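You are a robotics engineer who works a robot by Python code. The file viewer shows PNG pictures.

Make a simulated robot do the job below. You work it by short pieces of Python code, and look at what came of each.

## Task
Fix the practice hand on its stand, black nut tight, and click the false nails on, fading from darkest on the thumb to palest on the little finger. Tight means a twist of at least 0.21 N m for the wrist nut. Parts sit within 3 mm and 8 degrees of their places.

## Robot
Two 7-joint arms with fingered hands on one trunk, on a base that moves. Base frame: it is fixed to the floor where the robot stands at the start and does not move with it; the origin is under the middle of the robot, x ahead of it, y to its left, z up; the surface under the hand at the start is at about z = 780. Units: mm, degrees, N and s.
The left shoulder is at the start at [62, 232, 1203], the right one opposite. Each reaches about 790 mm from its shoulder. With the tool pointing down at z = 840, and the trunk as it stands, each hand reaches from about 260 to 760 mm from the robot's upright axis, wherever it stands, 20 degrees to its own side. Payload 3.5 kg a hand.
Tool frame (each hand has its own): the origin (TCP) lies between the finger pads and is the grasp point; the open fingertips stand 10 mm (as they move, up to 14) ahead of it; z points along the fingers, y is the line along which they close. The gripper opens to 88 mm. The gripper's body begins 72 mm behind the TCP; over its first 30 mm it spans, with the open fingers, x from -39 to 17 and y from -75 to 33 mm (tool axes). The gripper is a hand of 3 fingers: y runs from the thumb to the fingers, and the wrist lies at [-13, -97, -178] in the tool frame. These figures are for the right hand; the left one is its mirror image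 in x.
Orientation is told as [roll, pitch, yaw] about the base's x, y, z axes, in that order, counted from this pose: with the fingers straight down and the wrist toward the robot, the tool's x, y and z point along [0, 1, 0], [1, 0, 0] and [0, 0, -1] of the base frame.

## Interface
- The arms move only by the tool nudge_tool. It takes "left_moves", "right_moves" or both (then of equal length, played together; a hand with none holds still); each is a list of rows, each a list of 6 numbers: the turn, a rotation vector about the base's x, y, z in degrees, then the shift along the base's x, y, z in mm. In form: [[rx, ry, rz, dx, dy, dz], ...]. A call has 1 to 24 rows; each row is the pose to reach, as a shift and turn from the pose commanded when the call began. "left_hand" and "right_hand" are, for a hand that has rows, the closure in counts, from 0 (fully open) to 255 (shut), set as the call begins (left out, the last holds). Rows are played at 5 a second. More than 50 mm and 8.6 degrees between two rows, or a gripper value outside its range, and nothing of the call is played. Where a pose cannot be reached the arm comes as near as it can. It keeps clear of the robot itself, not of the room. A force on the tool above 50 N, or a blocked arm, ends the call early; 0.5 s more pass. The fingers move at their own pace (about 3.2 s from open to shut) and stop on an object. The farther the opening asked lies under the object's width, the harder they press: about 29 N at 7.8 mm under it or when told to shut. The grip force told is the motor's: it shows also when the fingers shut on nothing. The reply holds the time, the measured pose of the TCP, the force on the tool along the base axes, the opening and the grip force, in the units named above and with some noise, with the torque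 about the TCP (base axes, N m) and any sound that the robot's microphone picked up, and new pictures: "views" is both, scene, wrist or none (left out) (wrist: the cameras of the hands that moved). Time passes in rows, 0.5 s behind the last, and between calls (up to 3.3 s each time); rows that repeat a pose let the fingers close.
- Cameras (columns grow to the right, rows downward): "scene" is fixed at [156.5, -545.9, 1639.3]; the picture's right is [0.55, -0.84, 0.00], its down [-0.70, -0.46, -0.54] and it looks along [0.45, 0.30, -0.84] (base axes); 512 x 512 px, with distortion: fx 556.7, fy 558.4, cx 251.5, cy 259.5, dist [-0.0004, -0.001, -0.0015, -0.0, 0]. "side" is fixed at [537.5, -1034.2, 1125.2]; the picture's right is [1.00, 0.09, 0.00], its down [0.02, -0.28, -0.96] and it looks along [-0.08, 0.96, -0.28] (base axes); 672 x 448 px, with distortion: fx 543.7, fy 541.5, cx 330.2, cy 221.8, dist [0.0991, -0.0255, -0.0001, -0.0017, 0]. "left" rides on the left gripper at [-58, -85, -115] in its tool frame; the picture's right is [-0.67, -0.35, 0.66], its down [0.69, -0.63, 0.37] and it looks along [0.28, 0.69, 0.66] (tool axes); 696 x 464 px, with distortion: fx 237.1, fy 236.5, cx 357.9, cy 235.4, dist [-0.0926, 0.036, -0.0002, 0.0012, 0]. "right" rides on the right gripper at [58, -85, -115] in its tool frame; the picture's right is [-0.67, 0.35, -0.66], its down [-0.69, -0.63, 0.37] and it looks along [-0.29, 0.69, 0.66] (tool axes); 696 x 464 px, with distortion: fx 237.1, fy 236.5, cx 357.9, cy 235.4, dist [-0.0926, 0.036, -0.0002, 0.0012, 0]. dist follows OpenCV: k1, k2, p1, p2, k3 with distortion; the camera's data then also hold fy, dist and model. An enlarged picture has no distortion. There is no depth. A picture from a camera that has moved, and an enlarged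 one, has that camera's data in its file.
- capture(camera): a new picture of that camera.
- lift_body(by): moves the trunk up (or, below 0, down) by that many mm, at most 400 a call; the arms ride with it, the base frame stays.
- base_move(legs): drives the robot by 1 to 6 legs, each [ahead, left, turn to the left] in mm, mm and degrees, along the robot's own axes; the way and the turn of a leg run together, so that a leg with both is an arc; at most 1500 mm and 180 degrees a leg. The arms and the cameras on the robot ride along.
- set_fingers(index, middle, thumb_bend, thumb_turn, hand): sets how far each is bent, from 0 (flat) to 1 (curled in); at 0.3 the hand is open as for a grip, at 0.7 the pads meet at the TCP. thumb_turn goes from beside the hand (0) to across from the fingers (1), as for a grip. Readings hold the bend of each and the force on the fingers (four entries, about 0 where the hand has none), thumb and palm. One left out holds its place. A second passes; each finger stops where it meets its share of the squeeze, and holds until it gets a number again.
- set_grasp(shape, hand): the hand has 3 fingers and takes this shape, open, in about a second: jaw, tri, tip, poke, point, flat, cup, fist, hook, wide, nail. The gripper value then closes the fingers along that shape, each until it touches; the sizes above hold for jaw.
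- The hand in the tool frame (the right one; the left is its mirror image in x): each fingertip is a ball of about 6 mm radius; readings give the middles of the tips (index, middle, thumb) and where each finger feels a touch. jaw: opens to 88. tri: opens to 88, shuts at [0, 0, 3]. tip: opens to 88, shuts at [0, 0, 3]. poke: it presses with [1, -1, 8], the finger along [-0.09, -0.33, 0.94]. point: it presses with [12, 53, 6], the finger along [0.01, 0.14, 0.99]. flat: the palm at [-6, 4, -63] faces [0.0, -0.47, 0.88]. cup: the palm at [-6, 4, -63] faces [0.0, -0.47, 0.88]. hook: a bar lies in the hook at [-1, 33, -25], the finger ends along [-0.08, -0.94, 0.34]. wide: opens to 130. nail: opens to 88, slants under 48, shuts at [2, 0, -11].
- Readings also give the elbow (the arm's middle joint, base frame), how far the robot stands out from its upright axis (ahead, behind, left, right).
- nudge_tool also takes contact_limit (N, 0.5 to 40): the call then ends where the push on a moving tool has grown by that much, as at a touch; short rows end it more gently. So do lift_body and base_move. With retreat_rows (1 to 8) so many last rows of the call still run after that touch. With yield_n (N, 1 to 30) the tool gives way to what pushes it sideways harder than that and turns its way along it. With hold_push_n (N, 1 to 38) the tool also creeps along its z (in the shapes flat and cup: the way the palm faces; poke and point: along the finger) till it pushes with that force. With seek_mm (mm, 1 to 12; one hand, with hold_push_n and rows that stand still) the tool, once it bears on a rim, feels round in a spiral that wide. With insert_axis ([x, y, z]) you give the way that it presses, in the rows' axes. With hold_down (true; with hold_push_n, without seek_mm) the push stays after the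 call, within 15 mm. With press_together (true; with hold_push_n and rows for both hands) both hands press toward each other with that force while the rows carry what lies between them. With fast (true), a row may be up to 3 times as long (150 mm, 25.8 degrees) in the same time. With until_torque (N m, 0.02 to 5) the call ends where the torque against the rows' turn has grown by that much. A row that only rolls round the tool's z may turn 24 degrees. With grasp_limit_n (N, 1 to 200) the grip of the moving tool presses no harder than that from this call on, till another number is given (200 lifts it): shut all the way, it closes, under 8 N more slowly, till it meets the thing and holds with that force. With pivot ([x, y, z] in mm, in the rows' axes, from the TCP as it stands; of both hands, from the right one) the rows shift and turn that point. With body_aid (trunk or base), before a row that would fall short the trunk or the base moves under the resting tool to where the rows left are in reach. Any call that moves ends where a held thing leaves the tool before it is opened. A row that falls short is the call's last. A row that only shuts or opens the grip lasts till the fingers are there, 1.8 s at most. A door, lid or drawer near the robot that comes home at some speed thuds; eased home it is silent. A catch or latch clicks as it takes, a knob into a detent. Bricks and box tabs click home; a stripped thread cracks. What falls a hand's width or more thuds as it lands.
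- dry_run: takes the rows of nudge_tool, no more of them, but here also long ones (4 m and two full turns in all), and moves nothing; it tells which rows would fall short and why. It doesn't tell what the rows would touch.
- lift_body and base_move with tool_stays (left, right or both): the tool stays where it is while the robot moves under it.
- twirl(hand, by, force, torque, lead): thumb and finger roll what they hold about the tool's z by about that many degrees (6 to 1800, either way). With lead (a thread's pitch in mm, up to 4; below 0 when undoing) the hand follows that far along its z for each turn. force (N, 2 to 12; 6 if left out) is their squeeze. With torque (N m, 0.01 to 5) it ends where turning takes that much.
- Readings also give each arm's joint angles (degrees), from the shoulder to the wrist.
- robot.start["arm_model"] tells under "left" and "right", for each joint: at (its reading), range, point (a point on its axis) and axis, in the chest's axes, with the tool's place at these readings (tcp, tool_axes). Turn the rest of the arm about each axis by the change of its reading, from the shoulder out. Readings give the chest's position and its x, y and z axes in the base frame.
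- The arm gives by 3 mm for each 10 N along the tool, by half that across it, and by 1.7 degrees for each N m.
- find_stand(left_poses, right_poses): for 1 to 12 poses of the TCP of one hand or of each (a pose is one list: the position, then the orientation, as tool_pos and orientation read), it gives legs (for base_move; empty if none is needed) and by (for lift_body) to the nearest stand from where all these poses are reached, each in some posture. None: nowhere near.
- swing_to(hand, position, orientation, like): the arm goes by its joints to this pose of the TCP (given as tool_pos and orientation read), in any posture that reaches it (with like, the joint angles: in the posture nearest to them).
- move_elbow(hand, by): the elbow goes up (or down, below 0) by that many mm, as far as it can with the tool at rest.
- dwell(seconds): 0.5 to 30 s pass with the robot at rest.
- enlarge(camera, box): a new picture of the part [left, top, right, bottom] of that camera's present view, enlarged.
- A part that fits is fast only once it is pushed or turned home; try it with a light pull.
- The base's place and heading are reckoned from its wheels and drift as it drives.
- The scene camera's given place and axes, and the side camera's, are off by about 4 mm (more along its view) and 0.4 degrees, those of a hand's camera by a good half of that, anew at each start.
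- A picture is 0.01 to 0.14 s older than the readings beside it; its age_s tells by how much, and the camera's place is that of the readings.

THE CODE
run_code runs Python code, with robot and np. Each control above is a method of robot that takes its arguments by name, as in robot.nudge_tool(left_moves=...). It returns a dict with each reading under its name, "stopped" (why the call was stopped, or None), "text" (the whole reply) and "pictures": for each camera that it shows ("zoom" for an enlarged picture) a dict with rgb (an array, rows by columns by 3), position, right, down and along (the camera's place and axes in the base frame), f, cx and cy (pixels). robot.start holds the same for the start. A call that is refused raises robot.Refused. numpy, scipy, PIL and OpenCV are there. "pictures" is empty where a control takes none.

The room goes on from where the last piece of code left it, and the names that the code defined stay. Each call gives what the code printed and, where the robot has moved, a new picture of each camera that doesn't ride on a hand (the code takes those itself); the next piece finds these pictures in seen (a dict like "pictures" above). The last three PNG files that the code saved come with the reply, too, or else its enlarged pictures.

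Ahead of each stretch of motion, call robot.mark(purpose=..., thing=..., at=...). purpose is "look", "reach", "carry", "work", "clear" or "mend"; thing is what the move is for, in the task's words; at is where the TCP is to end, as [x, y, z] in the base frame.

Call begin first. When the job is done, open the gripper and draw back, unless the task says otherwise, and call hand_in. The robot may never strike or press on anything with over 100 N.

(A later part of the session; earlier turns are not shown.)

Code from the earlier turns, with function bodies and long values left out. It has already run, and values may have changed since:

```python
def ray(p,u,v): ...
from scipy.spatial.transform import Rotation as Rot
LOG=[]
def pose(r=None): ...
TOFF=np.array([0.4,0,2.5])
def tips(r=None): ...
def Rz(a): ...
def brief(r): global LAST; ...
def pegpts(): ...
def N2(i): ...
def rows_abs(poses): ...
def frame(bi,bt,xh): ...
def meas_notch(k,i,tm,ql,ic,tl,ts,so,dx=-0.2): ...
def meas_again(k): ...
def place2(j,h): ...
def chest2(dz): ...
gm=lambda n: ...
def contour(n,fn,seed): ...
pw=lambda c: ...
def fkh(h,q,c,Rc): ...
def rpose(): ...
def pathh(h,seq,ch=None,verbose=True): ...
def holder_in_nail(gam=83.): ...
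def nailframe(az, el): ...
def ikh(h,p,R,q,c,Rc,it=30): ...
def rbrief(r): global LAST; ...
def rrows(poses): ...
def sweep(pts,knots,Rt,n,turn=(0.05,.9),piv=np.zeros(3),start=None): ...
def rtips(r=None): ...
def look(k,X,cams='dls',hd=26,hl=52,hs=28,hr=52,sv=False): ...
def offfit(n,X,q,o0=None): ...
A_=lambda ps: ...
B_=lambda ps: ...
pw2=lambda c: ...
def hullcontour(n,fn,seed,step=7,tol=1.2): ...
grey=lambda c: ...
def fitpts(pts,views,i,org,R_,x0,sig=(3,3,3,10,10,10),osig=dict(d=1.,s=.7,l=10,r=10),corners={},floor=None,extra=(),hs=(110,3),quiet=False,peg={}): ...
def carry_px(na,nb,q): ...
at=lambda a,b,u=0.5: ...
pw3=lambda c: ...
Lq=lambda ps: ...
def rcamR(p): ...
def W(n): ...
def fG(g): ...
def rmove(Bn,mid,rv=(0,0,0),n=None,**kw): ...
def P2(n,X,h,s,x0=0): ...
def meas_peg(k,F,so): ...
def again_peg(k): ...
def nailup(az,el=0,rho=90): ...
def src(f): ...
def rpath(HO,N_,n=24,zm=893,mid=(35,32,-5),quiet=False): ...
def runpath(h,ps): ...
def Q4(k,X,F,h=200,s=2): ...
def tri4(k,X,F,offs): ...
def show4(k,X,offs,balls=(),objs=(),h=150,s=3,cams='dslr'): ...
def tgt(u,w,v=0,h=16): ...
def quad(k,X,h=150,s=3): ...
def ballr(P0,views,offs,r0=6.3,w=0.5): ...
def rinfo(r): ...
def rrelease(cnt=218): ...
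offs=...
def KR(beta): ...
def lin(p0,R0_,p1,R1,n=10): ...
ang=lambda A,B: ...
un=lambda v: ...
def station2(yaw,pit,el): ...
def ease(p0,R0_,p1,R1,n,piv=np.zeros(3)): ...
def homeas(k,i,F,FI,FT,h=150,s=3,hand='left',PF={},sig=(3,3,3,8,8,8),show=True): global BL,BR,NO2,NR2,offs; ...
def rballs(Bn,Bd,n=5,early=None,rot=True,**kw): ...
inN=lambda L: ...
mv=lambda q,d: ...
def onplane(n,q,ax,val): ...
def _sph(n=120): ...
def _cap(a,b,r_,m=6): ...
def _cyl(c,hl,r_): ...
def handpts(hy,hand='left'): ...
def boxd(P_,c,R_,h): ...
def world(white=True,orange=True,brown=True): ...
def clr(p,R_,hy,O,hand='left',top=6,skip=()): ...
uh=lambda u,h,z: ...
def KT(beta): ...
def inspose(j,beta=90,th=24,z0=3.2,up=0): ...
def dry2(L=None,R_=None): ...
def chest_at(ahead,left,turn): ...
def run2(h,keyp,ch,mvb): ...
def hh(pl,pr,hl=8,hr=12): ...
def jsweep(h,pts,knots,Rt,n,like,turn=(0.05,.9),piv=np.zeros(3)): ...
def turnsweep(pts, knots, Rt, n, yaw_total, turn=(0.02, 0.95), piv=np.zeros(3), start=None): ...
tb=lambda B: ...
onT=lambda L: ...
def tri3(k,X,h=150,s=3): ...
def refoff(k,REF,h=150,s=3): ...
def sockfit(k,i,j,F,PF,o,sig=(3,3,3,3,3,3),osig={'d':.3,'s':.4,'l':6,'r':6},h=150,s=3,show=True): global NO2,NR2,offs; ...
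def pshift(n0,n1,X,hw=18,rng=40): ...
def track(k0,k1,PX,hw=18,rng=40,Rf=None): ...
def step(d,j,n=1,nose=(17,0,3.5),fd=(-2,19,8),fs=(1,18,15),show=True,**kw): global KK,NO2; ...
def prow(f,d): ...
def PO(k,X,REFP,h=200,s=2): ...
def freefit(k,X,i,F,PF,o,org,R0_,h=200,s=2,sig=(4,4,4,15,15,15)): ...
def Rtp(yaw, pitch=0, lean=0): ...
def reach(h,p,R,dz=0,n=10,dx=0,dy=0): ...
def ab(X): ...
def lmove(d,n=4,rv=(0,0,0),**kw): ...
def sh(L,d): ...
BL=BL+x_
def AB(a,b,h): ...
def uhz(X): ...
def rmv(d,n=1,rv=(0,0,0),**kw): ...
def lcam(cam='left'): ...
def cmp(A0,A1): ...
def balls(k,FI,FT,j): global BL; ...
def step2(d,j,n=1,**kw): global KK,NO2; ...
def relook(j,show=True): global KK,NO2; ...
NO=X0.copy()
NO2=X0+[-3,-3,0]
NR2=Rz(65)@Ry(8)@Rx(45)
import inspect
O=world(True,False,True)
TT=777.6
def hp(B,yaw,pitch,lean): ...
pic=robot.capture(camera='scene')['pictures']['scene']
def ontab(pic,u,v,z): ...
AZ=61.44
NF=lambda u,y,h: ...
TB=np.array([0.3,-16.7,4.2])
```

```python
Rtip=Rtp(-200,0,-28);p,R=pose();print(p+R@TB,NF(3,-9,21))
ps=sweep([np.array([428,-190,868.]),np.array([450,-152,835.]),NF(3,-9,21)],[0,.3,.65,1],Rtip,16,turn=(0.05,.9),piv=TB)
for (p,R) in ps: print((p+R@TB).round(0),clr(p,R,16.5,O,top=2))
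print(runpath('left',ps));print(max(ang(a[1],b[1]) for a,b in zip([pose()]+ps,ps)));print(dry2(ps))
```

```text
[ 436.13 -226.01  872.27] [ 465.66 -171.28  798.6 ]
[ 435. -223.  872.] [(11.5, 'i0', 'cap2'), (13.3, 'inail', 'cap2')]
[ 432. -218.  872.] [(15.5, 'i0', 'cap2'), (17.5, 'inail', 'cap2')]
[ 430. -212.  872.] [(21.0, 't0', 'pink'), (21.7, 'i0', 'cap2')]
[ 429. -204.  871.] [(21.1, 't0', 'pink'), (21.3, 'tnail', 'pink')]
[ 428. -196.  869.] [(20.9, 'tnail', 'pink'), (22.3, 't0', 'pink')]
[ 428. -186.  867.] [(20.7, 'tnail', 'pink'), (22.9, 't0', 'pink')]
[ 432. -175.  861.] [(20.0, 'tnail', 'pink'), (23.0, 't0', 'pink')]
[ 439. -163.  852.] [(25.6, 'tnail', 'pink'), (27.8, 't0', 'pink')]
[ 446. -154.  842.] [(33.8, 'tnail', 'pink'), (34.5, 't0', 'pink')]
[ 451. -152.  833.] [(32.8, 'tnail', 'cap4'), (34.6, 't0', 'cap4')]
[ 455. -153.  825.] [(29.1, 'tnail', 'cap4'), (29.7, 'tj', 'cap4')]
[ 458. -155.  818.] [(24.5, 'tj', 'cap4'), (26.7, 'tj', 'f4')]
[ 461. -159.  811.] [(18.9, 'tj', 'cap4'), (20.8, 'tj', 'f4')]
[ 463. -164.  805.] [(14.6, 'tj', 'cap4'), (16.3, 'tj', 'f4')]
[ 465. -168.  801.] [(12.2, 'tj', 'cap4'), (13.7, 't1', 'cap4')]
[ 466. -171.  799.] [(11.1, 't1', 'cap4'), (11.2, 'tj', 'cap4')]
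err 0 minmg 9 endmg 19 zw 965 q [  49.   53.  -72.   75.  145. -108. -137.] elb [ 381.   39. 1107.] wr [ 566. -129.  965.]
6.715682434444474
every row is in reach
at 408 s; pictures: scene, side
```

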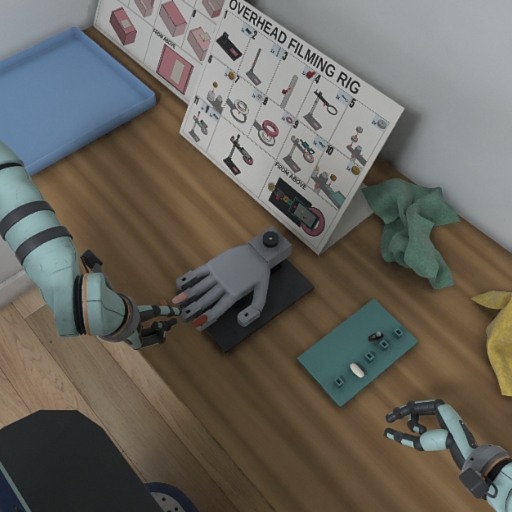

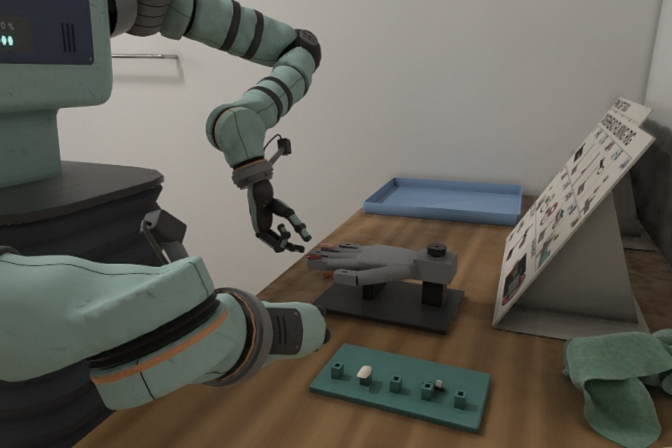

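```python
robot.mark(purpose='mend',thing='orange false nail lying on its side',at=ps[-1][0].round(1).tolist())
r=robot.nudge_tool(left_moves=rows_abs(ps),left_hand=194,grasp_limit_n=6);brief(r)
look(164,NO,'dls',hd=26,hs=28,hl=60);tri3(164,NO)
print((tips()-NF(0,0,0))@Rz(AZ))
```

```text
t: 412.1 | tool_pos: [450.5, -162.7, 802.3] | orientation: [28.0, -0.4, 160.2] | wrist_force: [-0.9, -0.1, -0.4] | ft_torque: [0.02, -0.03, 0.0] | finger_gap: 18.3 | gripper_force: 0.1 | finger forces: [0.0, 0.0, 0.0, 0.0, 0.1, 0.1] | fingertips: [[0.1, 15.8, 4.0], [6.3, -2.9, -40.0], [1.5, -16.7, 2.6]] | joint angles: [59.9, 55.6, -90.9, 76.2, 152.3, -95.4, -146.8]
[[-2.94 22.87 18.43]
 [14.9   6.43 60.09]
 [ 1.33 -9.37 20.16]]
at 412 s; pictures: scene, side, v294.png
```

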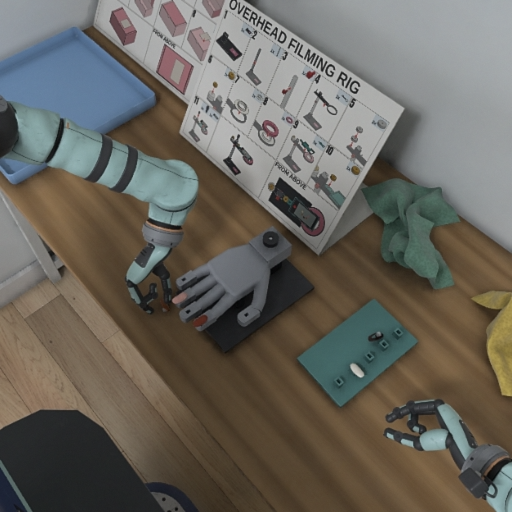

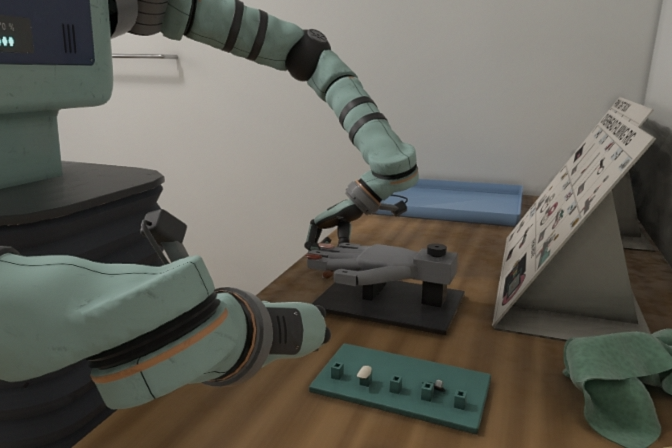

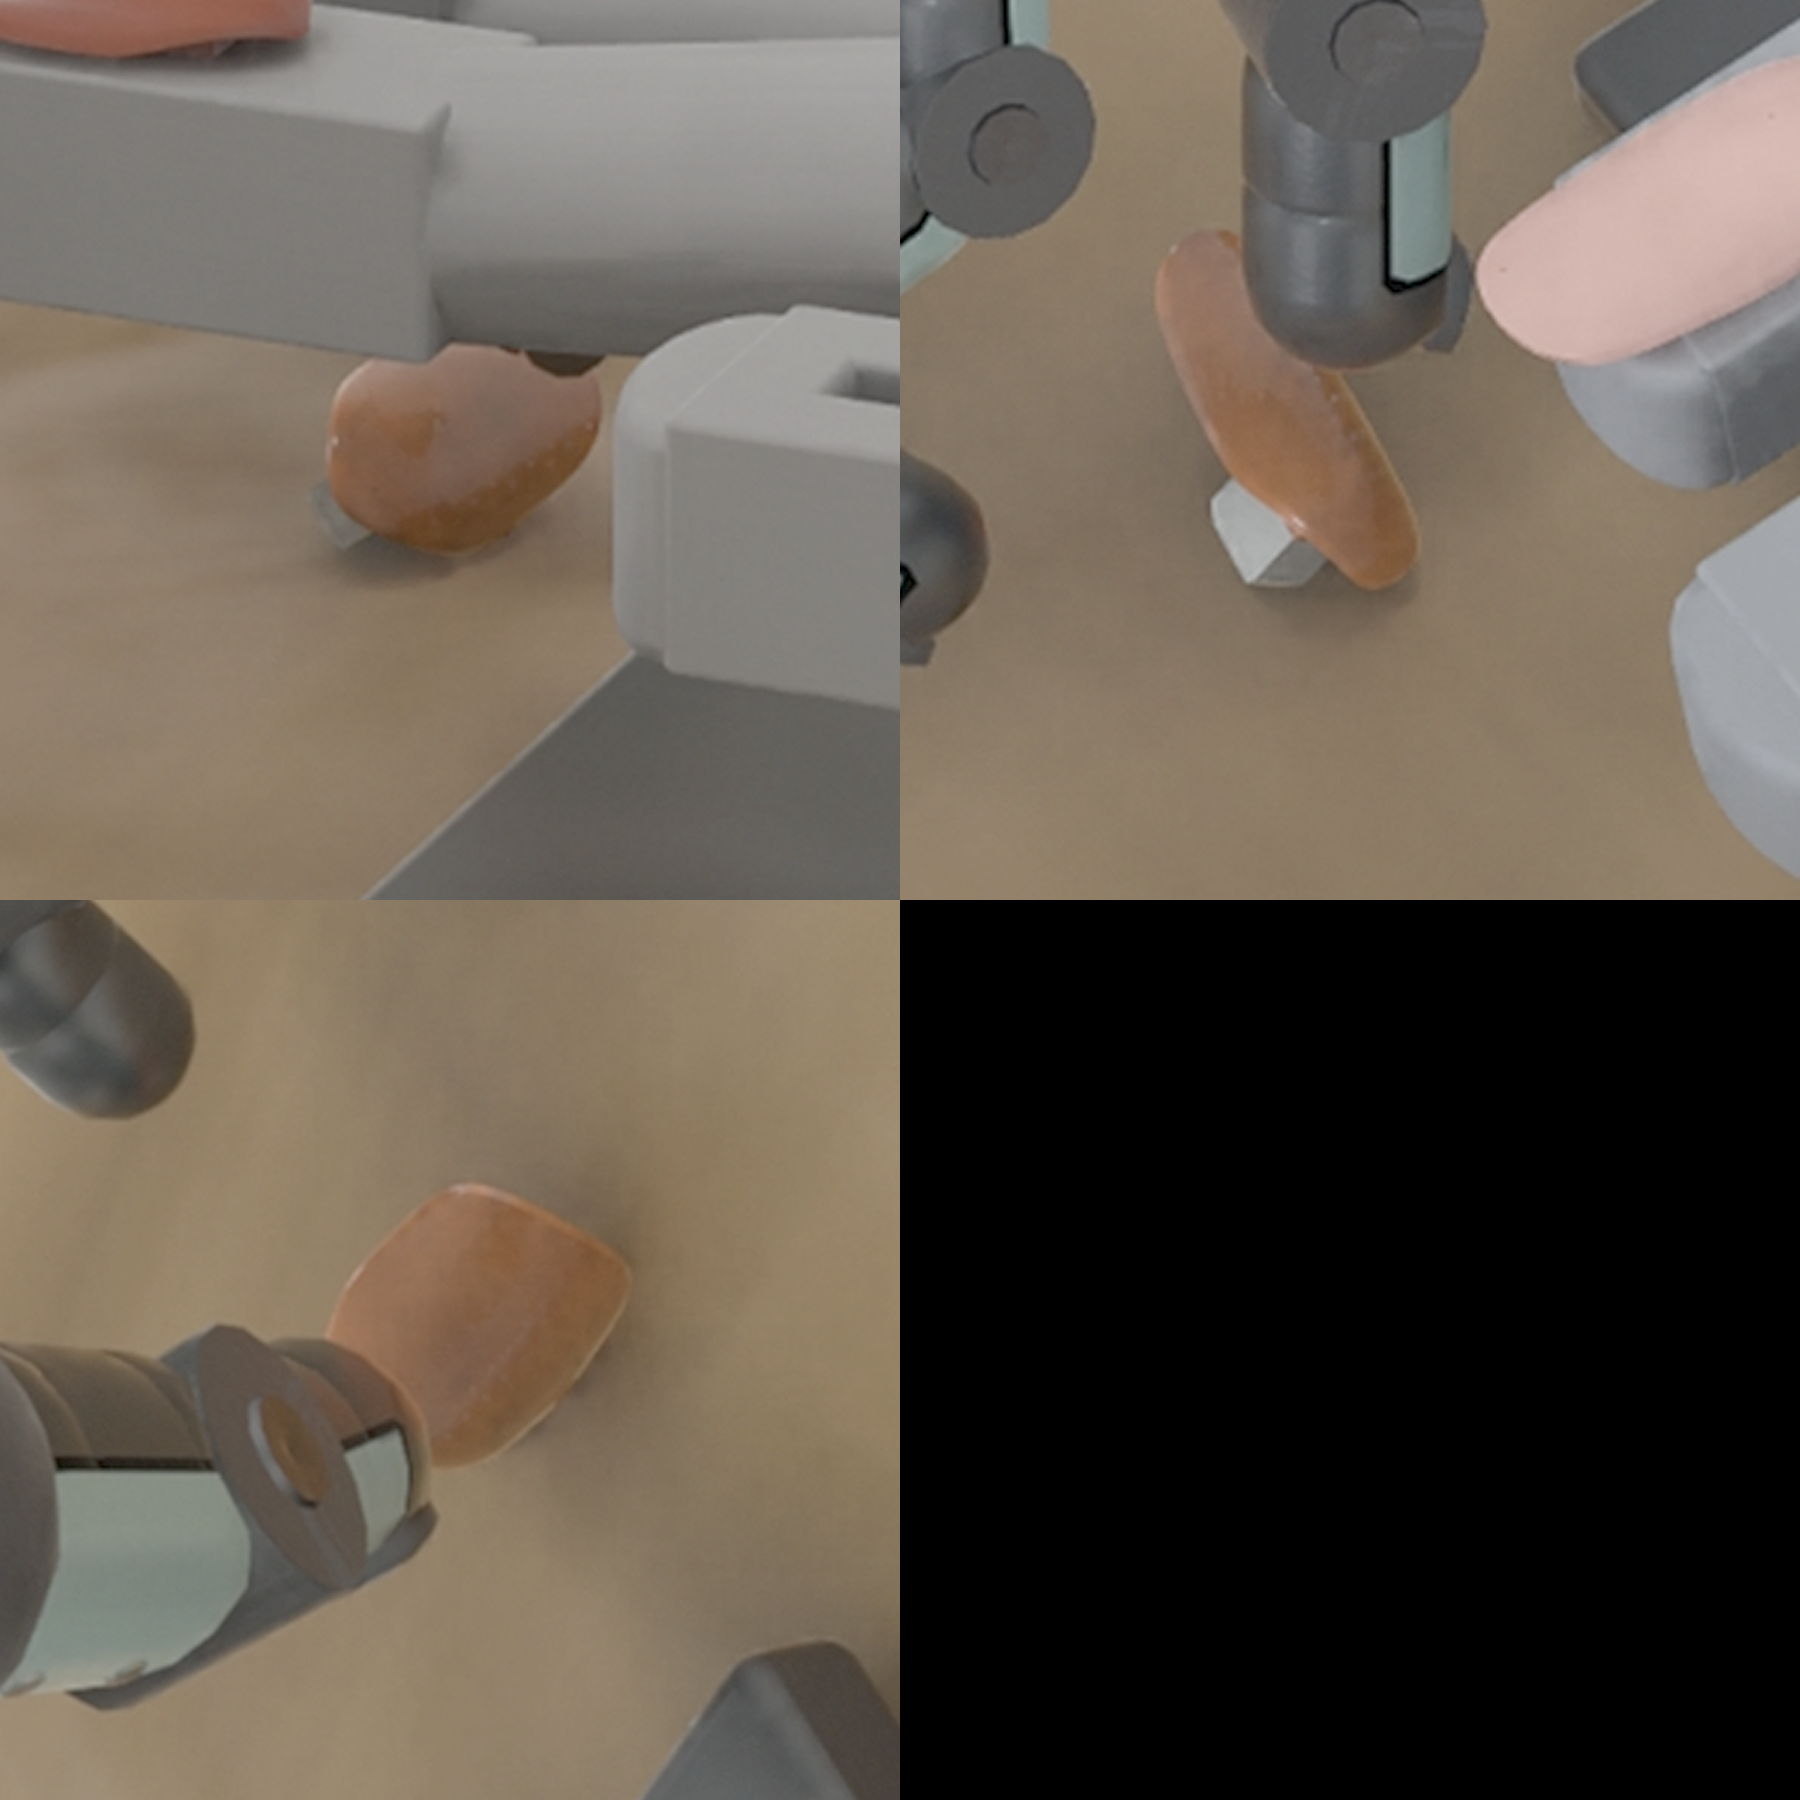

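```python
F={'d':[(335,400),(327,450),(335,500),(370,530),(440,553),(500,535),(570,485),(600,420)],
's':[(1210,230),(1170,255),(1156,295),(1175,370),(1215,450),(1270,510),(1340,570),(1375,588),(1410,565),(1418,535),(1395,470),(1350,390)],
'l':[(465,1184),(400,1228),(345,1295),(540,1207),(600,1243),(631,1280),(615,1330),(570,1390),(510,1443),(450,1467)]}
PF={'d':[(308,493),(322,525),(345,548)],'s':[(1212,500),(1215,530),(1245,580),(1295,586)]}
FT={'s':[(1244,280),(1258,322),(1290,355),(1340,368),(1390,362),(1420,345)],'l':[(300,1338),(350,1348),(390,1378),(420,1420),(432,1470)]}
FI={'s':[(920,458),(960,483),(985,525),(988,565),(970,605),(940,632)],'l':[(194,1020),(188,1070),(160,1105),(120,1118),(80,1112)]}
homeas(164,0,F,FI,FT,PF=PF)
e=Rot.from_matrix(NR2).as_euler('xyz',degrees=True);print(NO2,e,offs);AZ=e[2]
low=(NO2+pegpts()@NR2.T)[:,2].min();print('lowest',low,(NO2+N2(0)@NR2.T)[:,2].min(),(NO2+N2(0)@NR2.T)[:,2].max());TT=low
print((BL-NF(0,0,0))@Rz(AZ))
```

```text
nail [-0.14 -0.11 -0.1  -0.64  0.32 -0.28] peg tip [-0.17 -0.18 -6.1 ] cost 19.4 {'d164_n': [-0.6, 1.7], 's164_n': [-0.2, 0.9], 'l164_n': [-3.6, 19.7]}
(np.float64(5.74), np.float64(0.17)) (np.float64(6.46), np.float64(0.45)) 
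balls in nail [[ 0.51 27.45 -9.69]
 [ 5.05  6.44 15.58]] 
read [[-2.62 25.57 -7.98]
 [ 1.64  5.57 17.35]]
balls in tool [[ -2.41  17.84   4.6 ]
 [ -1.55 -15.33   3.81]]
nail in left tool [-5.43 -7.3  18.98] [ 49.33 -30.54   4.28]
nail in right tool [140.67 147.85 372.26] [ 72.5  -56.86 148.26]
[ 456.25 -169.73  782.11] [48.72 -0.67 61.5 ] {'d164_n': array([-0.63,  1.67]), 's164_n': array([-0.23,  0.91]), 'l164_n': array([-3.64, 19.75])}
lowest 777.1795387340782 777.1915023230026 788.1295778825743
[[ 0.34 25.4  19.17]
 [ 4.87 -7.46 20.1 ]]
at 412 s; pictures: v295.png
```

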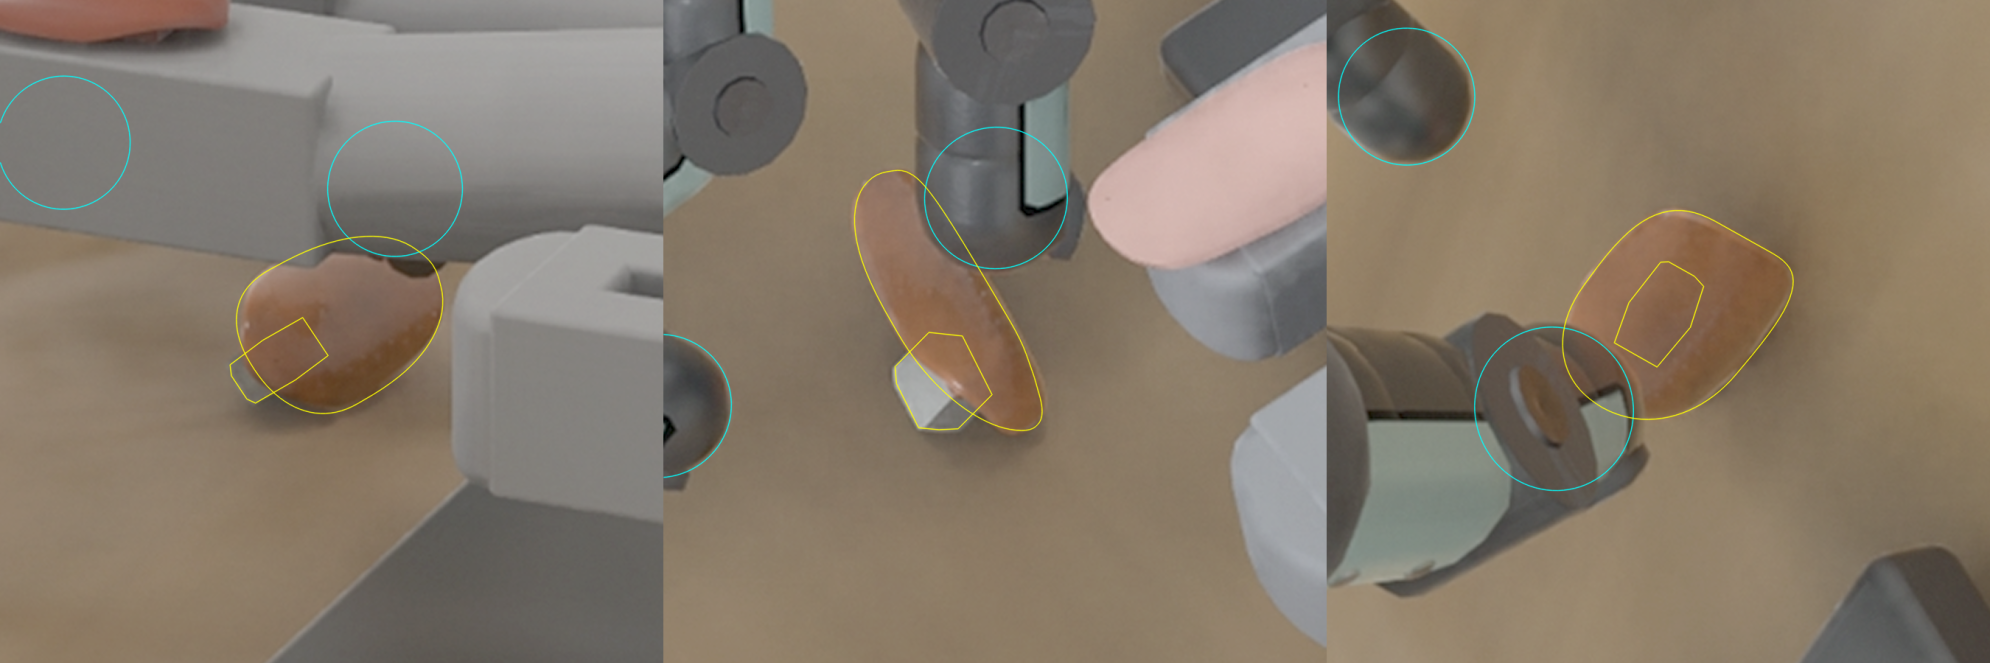

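```python
b0=(BL[1]-NF(0,0,0))@Rz(AZ)
way=[(4.8,-8,18),(4.8,-8,15.5),(5.2,-6.8,14.5),(5.9,-5.3,14.4),(6.7,-3.8,14.4),(7.5,-2.3,14.4),(8.3,-0.8,14.4)]
rows=[[0,0,0,*(Rz(AZ)@(np.array(w)-b0)).round(3).tolist()] for w in way]
robot.mark(purpose='mend',thing='orange false nail: tip it upright',at=(pose()[0]+rows[-1][3:]).round(1).tolist())
r=robot.nudge_tool(left_moves=rows,contact_limit=4);brief(r)
look(165,NO,'dls',hd=26,hs=28,hl=60);tri3(165,NO)
print((tips()-NF(0,0,0))@Rz(AZ))
```

```text
t: 413.9 | tool_pos: [447.4, -157.5, 797.3] | orientation: [27.9, -0.3, 160.3] | wrist_force: [0.8, -0.3, -0.8] | ft_torque: [-0.06, 0.0, 0.05] | finger_gap: 18.3 | gripper_force: 0.1 | finger forces: [0.1, 0.0, 0.0, 0.0, 0.1, 0.1] | fingertips: [[0.1, 15.8, 4.0], [6.3, -2.9, -40.0], [1.5, -16.7, 2.6]] | joint angles: [54.1, 55.6, -82.6, 76.0, 148.5, -99.7, -143.4]
[[ 1.71 28.9  13.68]
 [19.59 12.59 55.37]
 [ 6.05 -3.32 15.47]]
at 414 s; pictures: scene, side, v296.png
```

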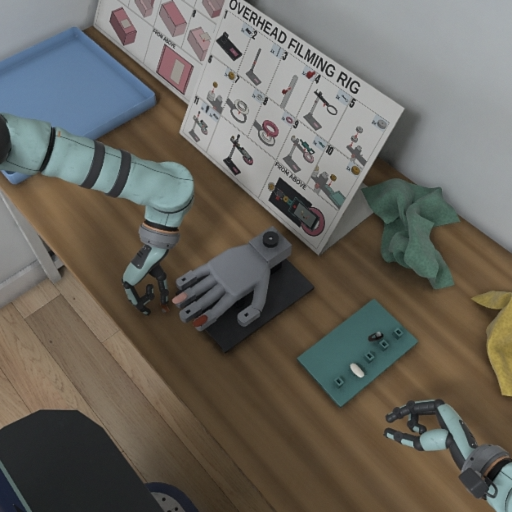

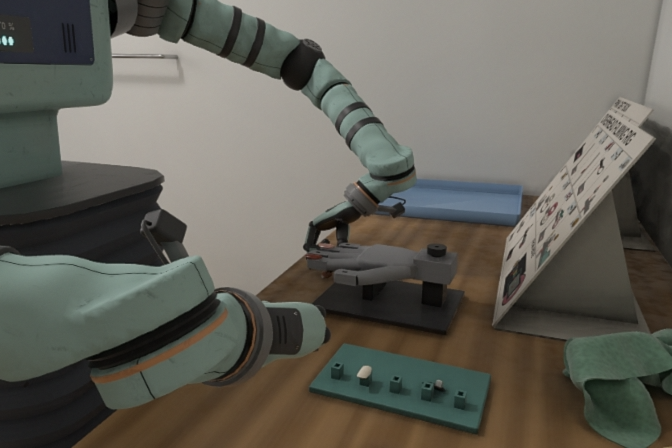

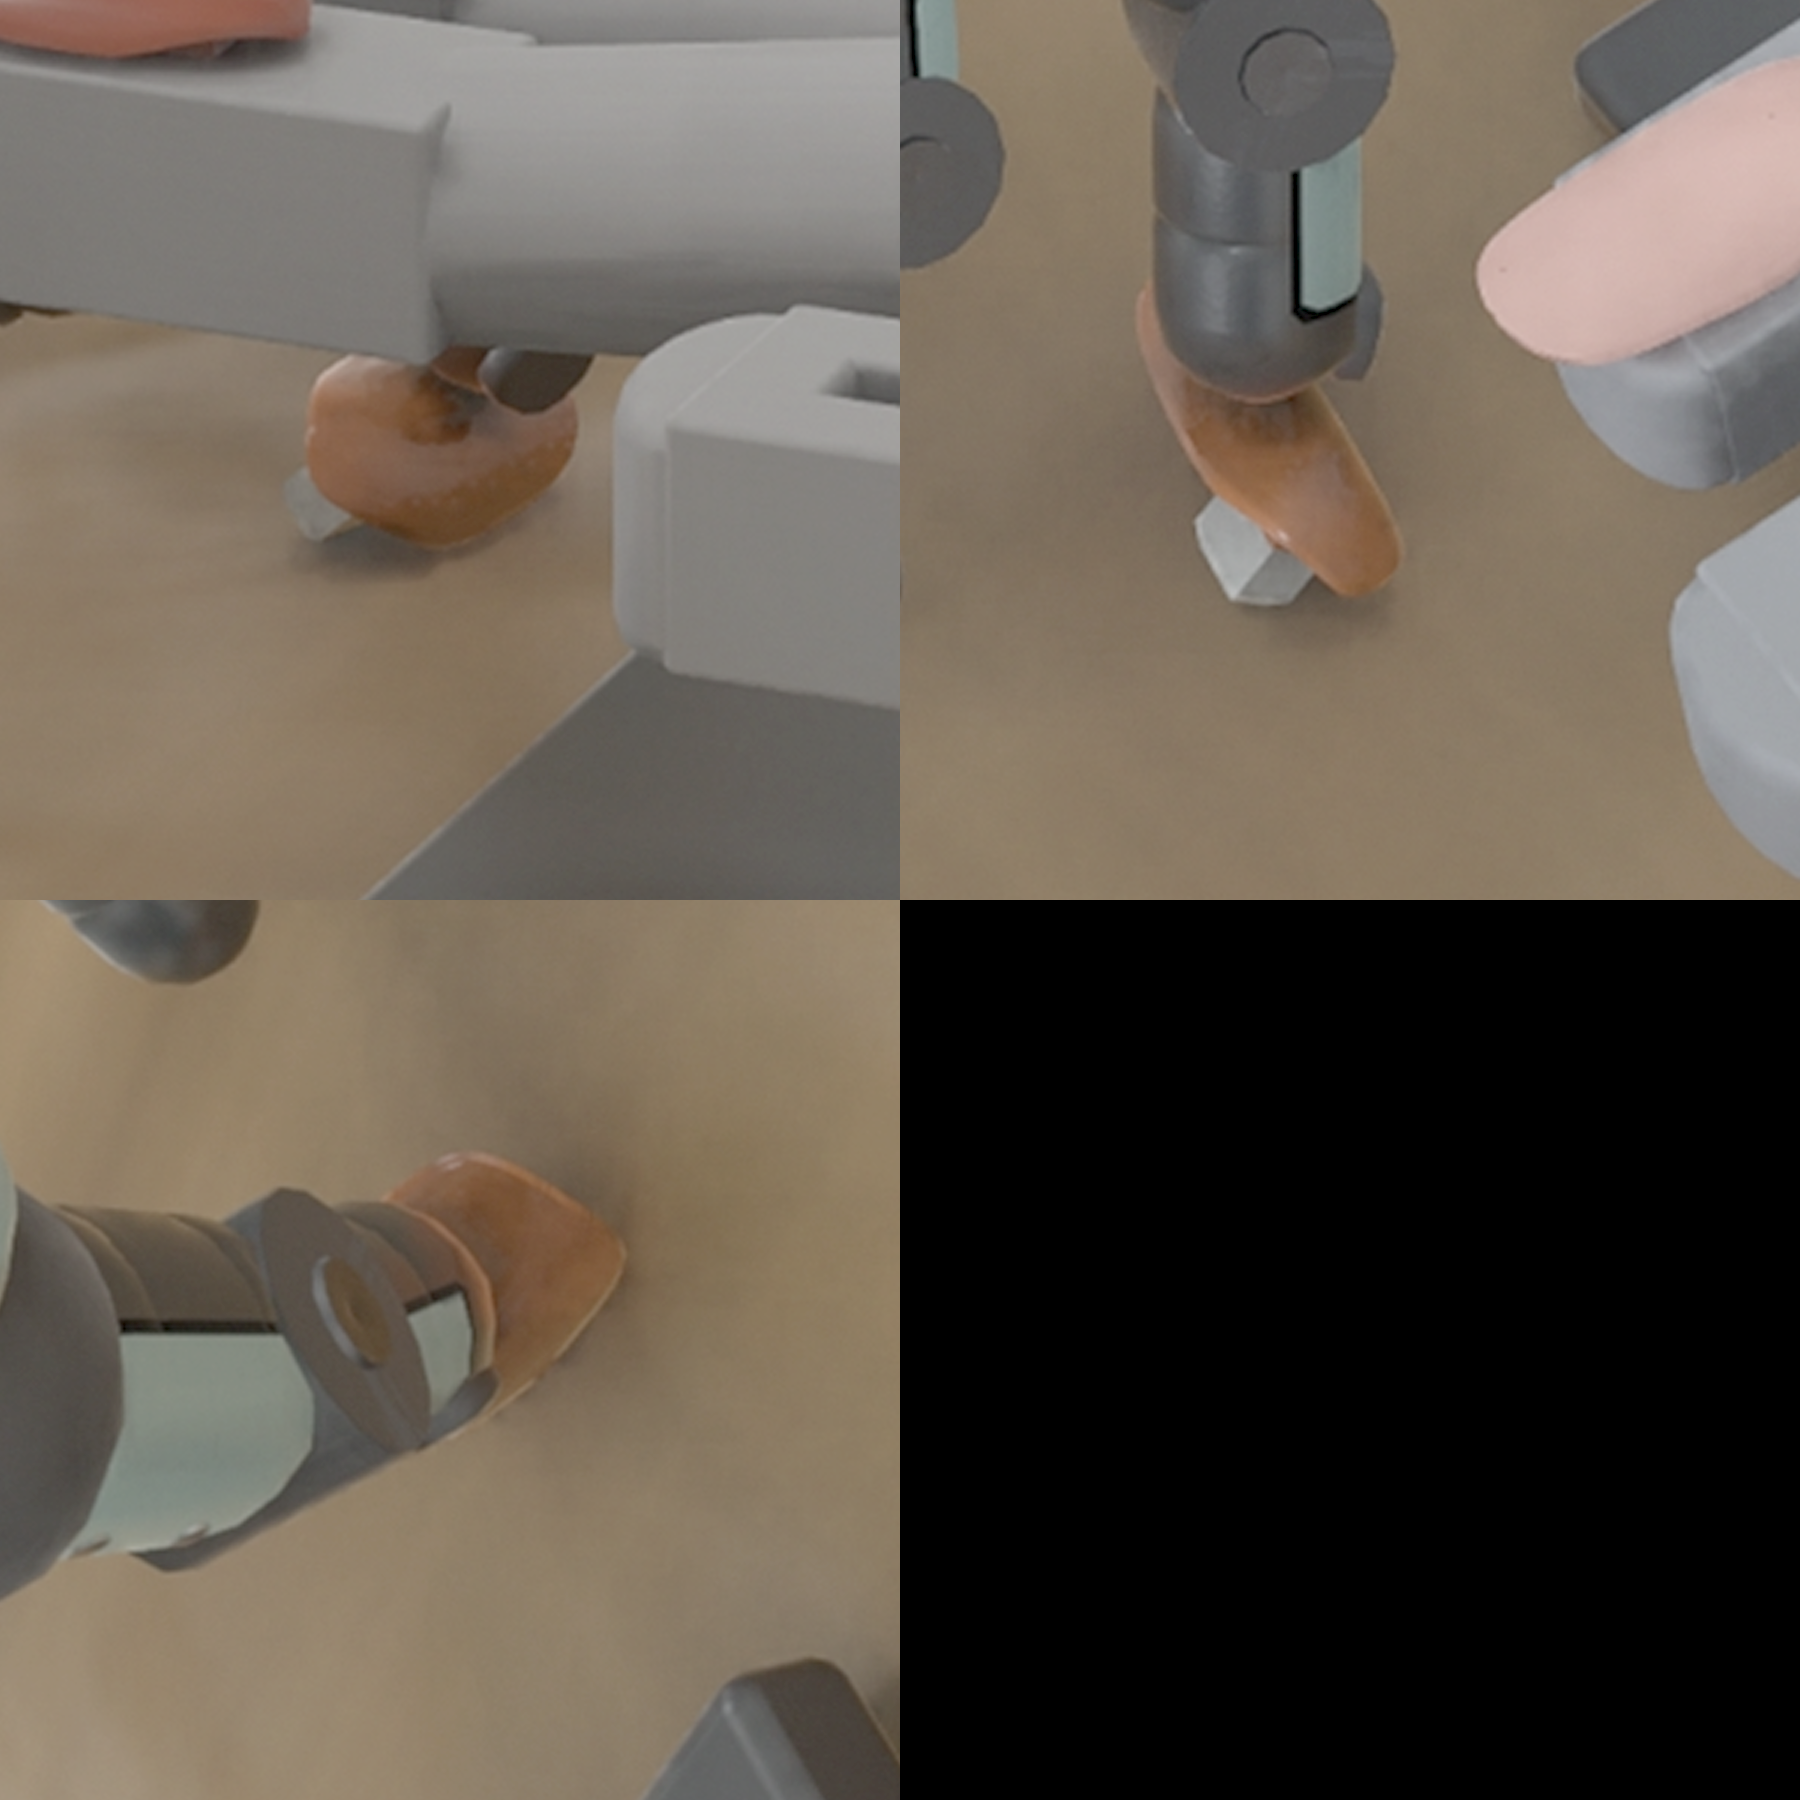

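```python
F={'d':[(318,385),(307,435),(315,485),(360,520),(430,548),(480,535),(550,485),(578,430)],
's':[(1142,295),(1137,325),(1155,390),(1195,465),(1250,520),(1320,580),(1355,597),(1392,575),(1401,545),(1378,480),(1335,405)],
'l':[(465,1151),(420,1170),(395,1192),(540,1178),(595,1220),(627,1252),(610,1292),(565,1345),(520,1388)]}
PF={'d':[(284,486),(298,520),(318,541)],'s':[(1195,520),(1199,548),(1230,599),(1283,603)]}
FT={'s':[(1154,310),(1168,355),(1200,388),(1250,403),(1300,397),(1330,378)],'l':[(365,1202),(415,1212),(455,1243),(485,1285),(496,1335)]}
def meas1(k,i,F,FT,PF,which=2,rad=6.4):
    global AZ,TT,B1
    homeas(k,i,F,None,None,PF=PF,show=False)
    b=ballr(tips()[which],Q4(k,NO,FT,150,3),offs,rad,1.5);B1=b[0];print(b[1:])
    e=Rot.from_matrix(NR2).as_euler('xyz',degrees=True);print(NO2,e);AZ=e[2]
    low=(NO2+pegpts()@NR2.T)[:,2].min();print('lowest',low,(NO2+N2(i)@NR2.T)[:,2].min(),(NO2+N2(i)@NR2.T)[:,2].max());TT=low
    print('ball rel',(B1-NF(0,0,0))@Rz(AZ),'in nail',(B1-NO2)@NR2)
    show4(k,NO,offs,[B1],[NO2+N2(i)@NR2.T,NO2+pegpts()@NR2.T],150,3,cams=''.join(F))
meas1(165,0,F,FT,PF)
```

```text
nail [-0.57  1.19 -0.96 -0.82  3.74 -4.16] peg tip [-0.97  1.14 -6.95] cost 23.4 {'d165_n': [-0.5, 1.3], 's165_n': [-0.2, 1.3], 'l165_n': [-4.6, 15.0]}
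nail in left tool [  2.19 -10.96  16.93] [ 49.57 -25.28   1.82]
nail in right tool [141.17 147.15 372.47] [ 67.86 -53.33 145.89]
(np.float64(6.47), np.float64(0.33))
[ 454.65 -169.52  782.36] [48.04  4.92 61.57]
lowest 777.2319890026206 776.8061143250935 788.3637811721966
ball rel [ 9.16 -3.58 14.39] in nail [8.33 5.05 9.36]
at 414 s; pictures: v297.png
```

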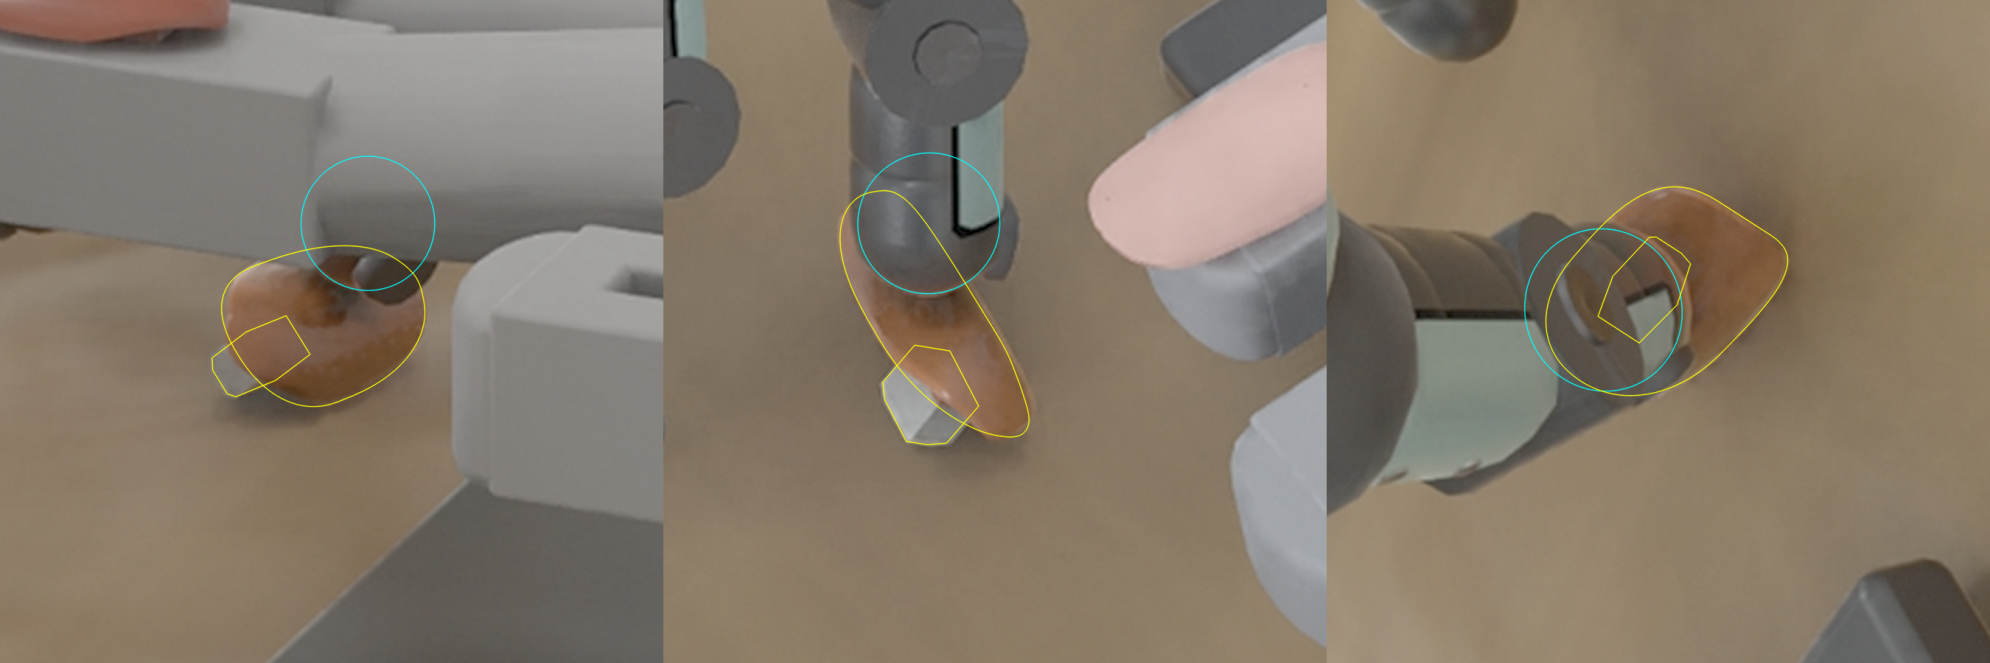

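```python
b0=(B1-NF(0,0,0))@Rz(AZ);NF0=(NO2.copy(),AZ,TT)
way=[(8,-3.8,16.6),(6.6,-1.5,17.9),(6.0,1.0,17.4),(6.6,1.6,16.0),(8.1,2.8,15.0),(9.4,4.3,14.1),(10.3,6.1,13.2)]
rows=[[0,0,0,*(Rz(AZ)@(np.array(w)-b0)).round(3).tolist()] for w in way]
p0=pose()[0];robot.mark(purpose='mend',thing='orange false nail: tip it upright',at=(p0+rows[-1][3:]).round(1).tolist())
r=robot.nudge_tool(left_moves=rows,contact_limit=4);brief(r)
look(166,NO,'dls',hd=26,hs=28,hl=60);tri3(166,NO)
print(b0+(pose()[0]-p0)@Rz(AZ))
```

```text
t: 415.6 | tool_pos: [439.4, -156.7, 799.3] | orientation: [28.0, -0.3, 160.2] | wrist_force: [2.0, -0.3, 4.4] | ft_torque: [-0.04, -0.08, 0.0] | finger_gap: 19.3 | gripper_force: 0.2 | finger forces: [0.0, 0.1, 0.1, 0.1, 3.8, 0.0] | fingertips: [[0.1, 15.8, 4.0], [6.3, -2.9, -40.0], [0.7, -18.1, 3.2]] | touch: [-, -, [-2.4, -20.6, 9.8]] | joint angles: [53.5, 56.7, -82.3, 78.6, 147.5, -98.5, -142.8] | stopped in row 6 (left hand): the force on the tool changed by as much as was asked; the commanded pose now lies on the row's line, as far along as the tool got
[ 5.69  2.49 16.87]
at 416 s; pictures: scene, side, v298.png
```

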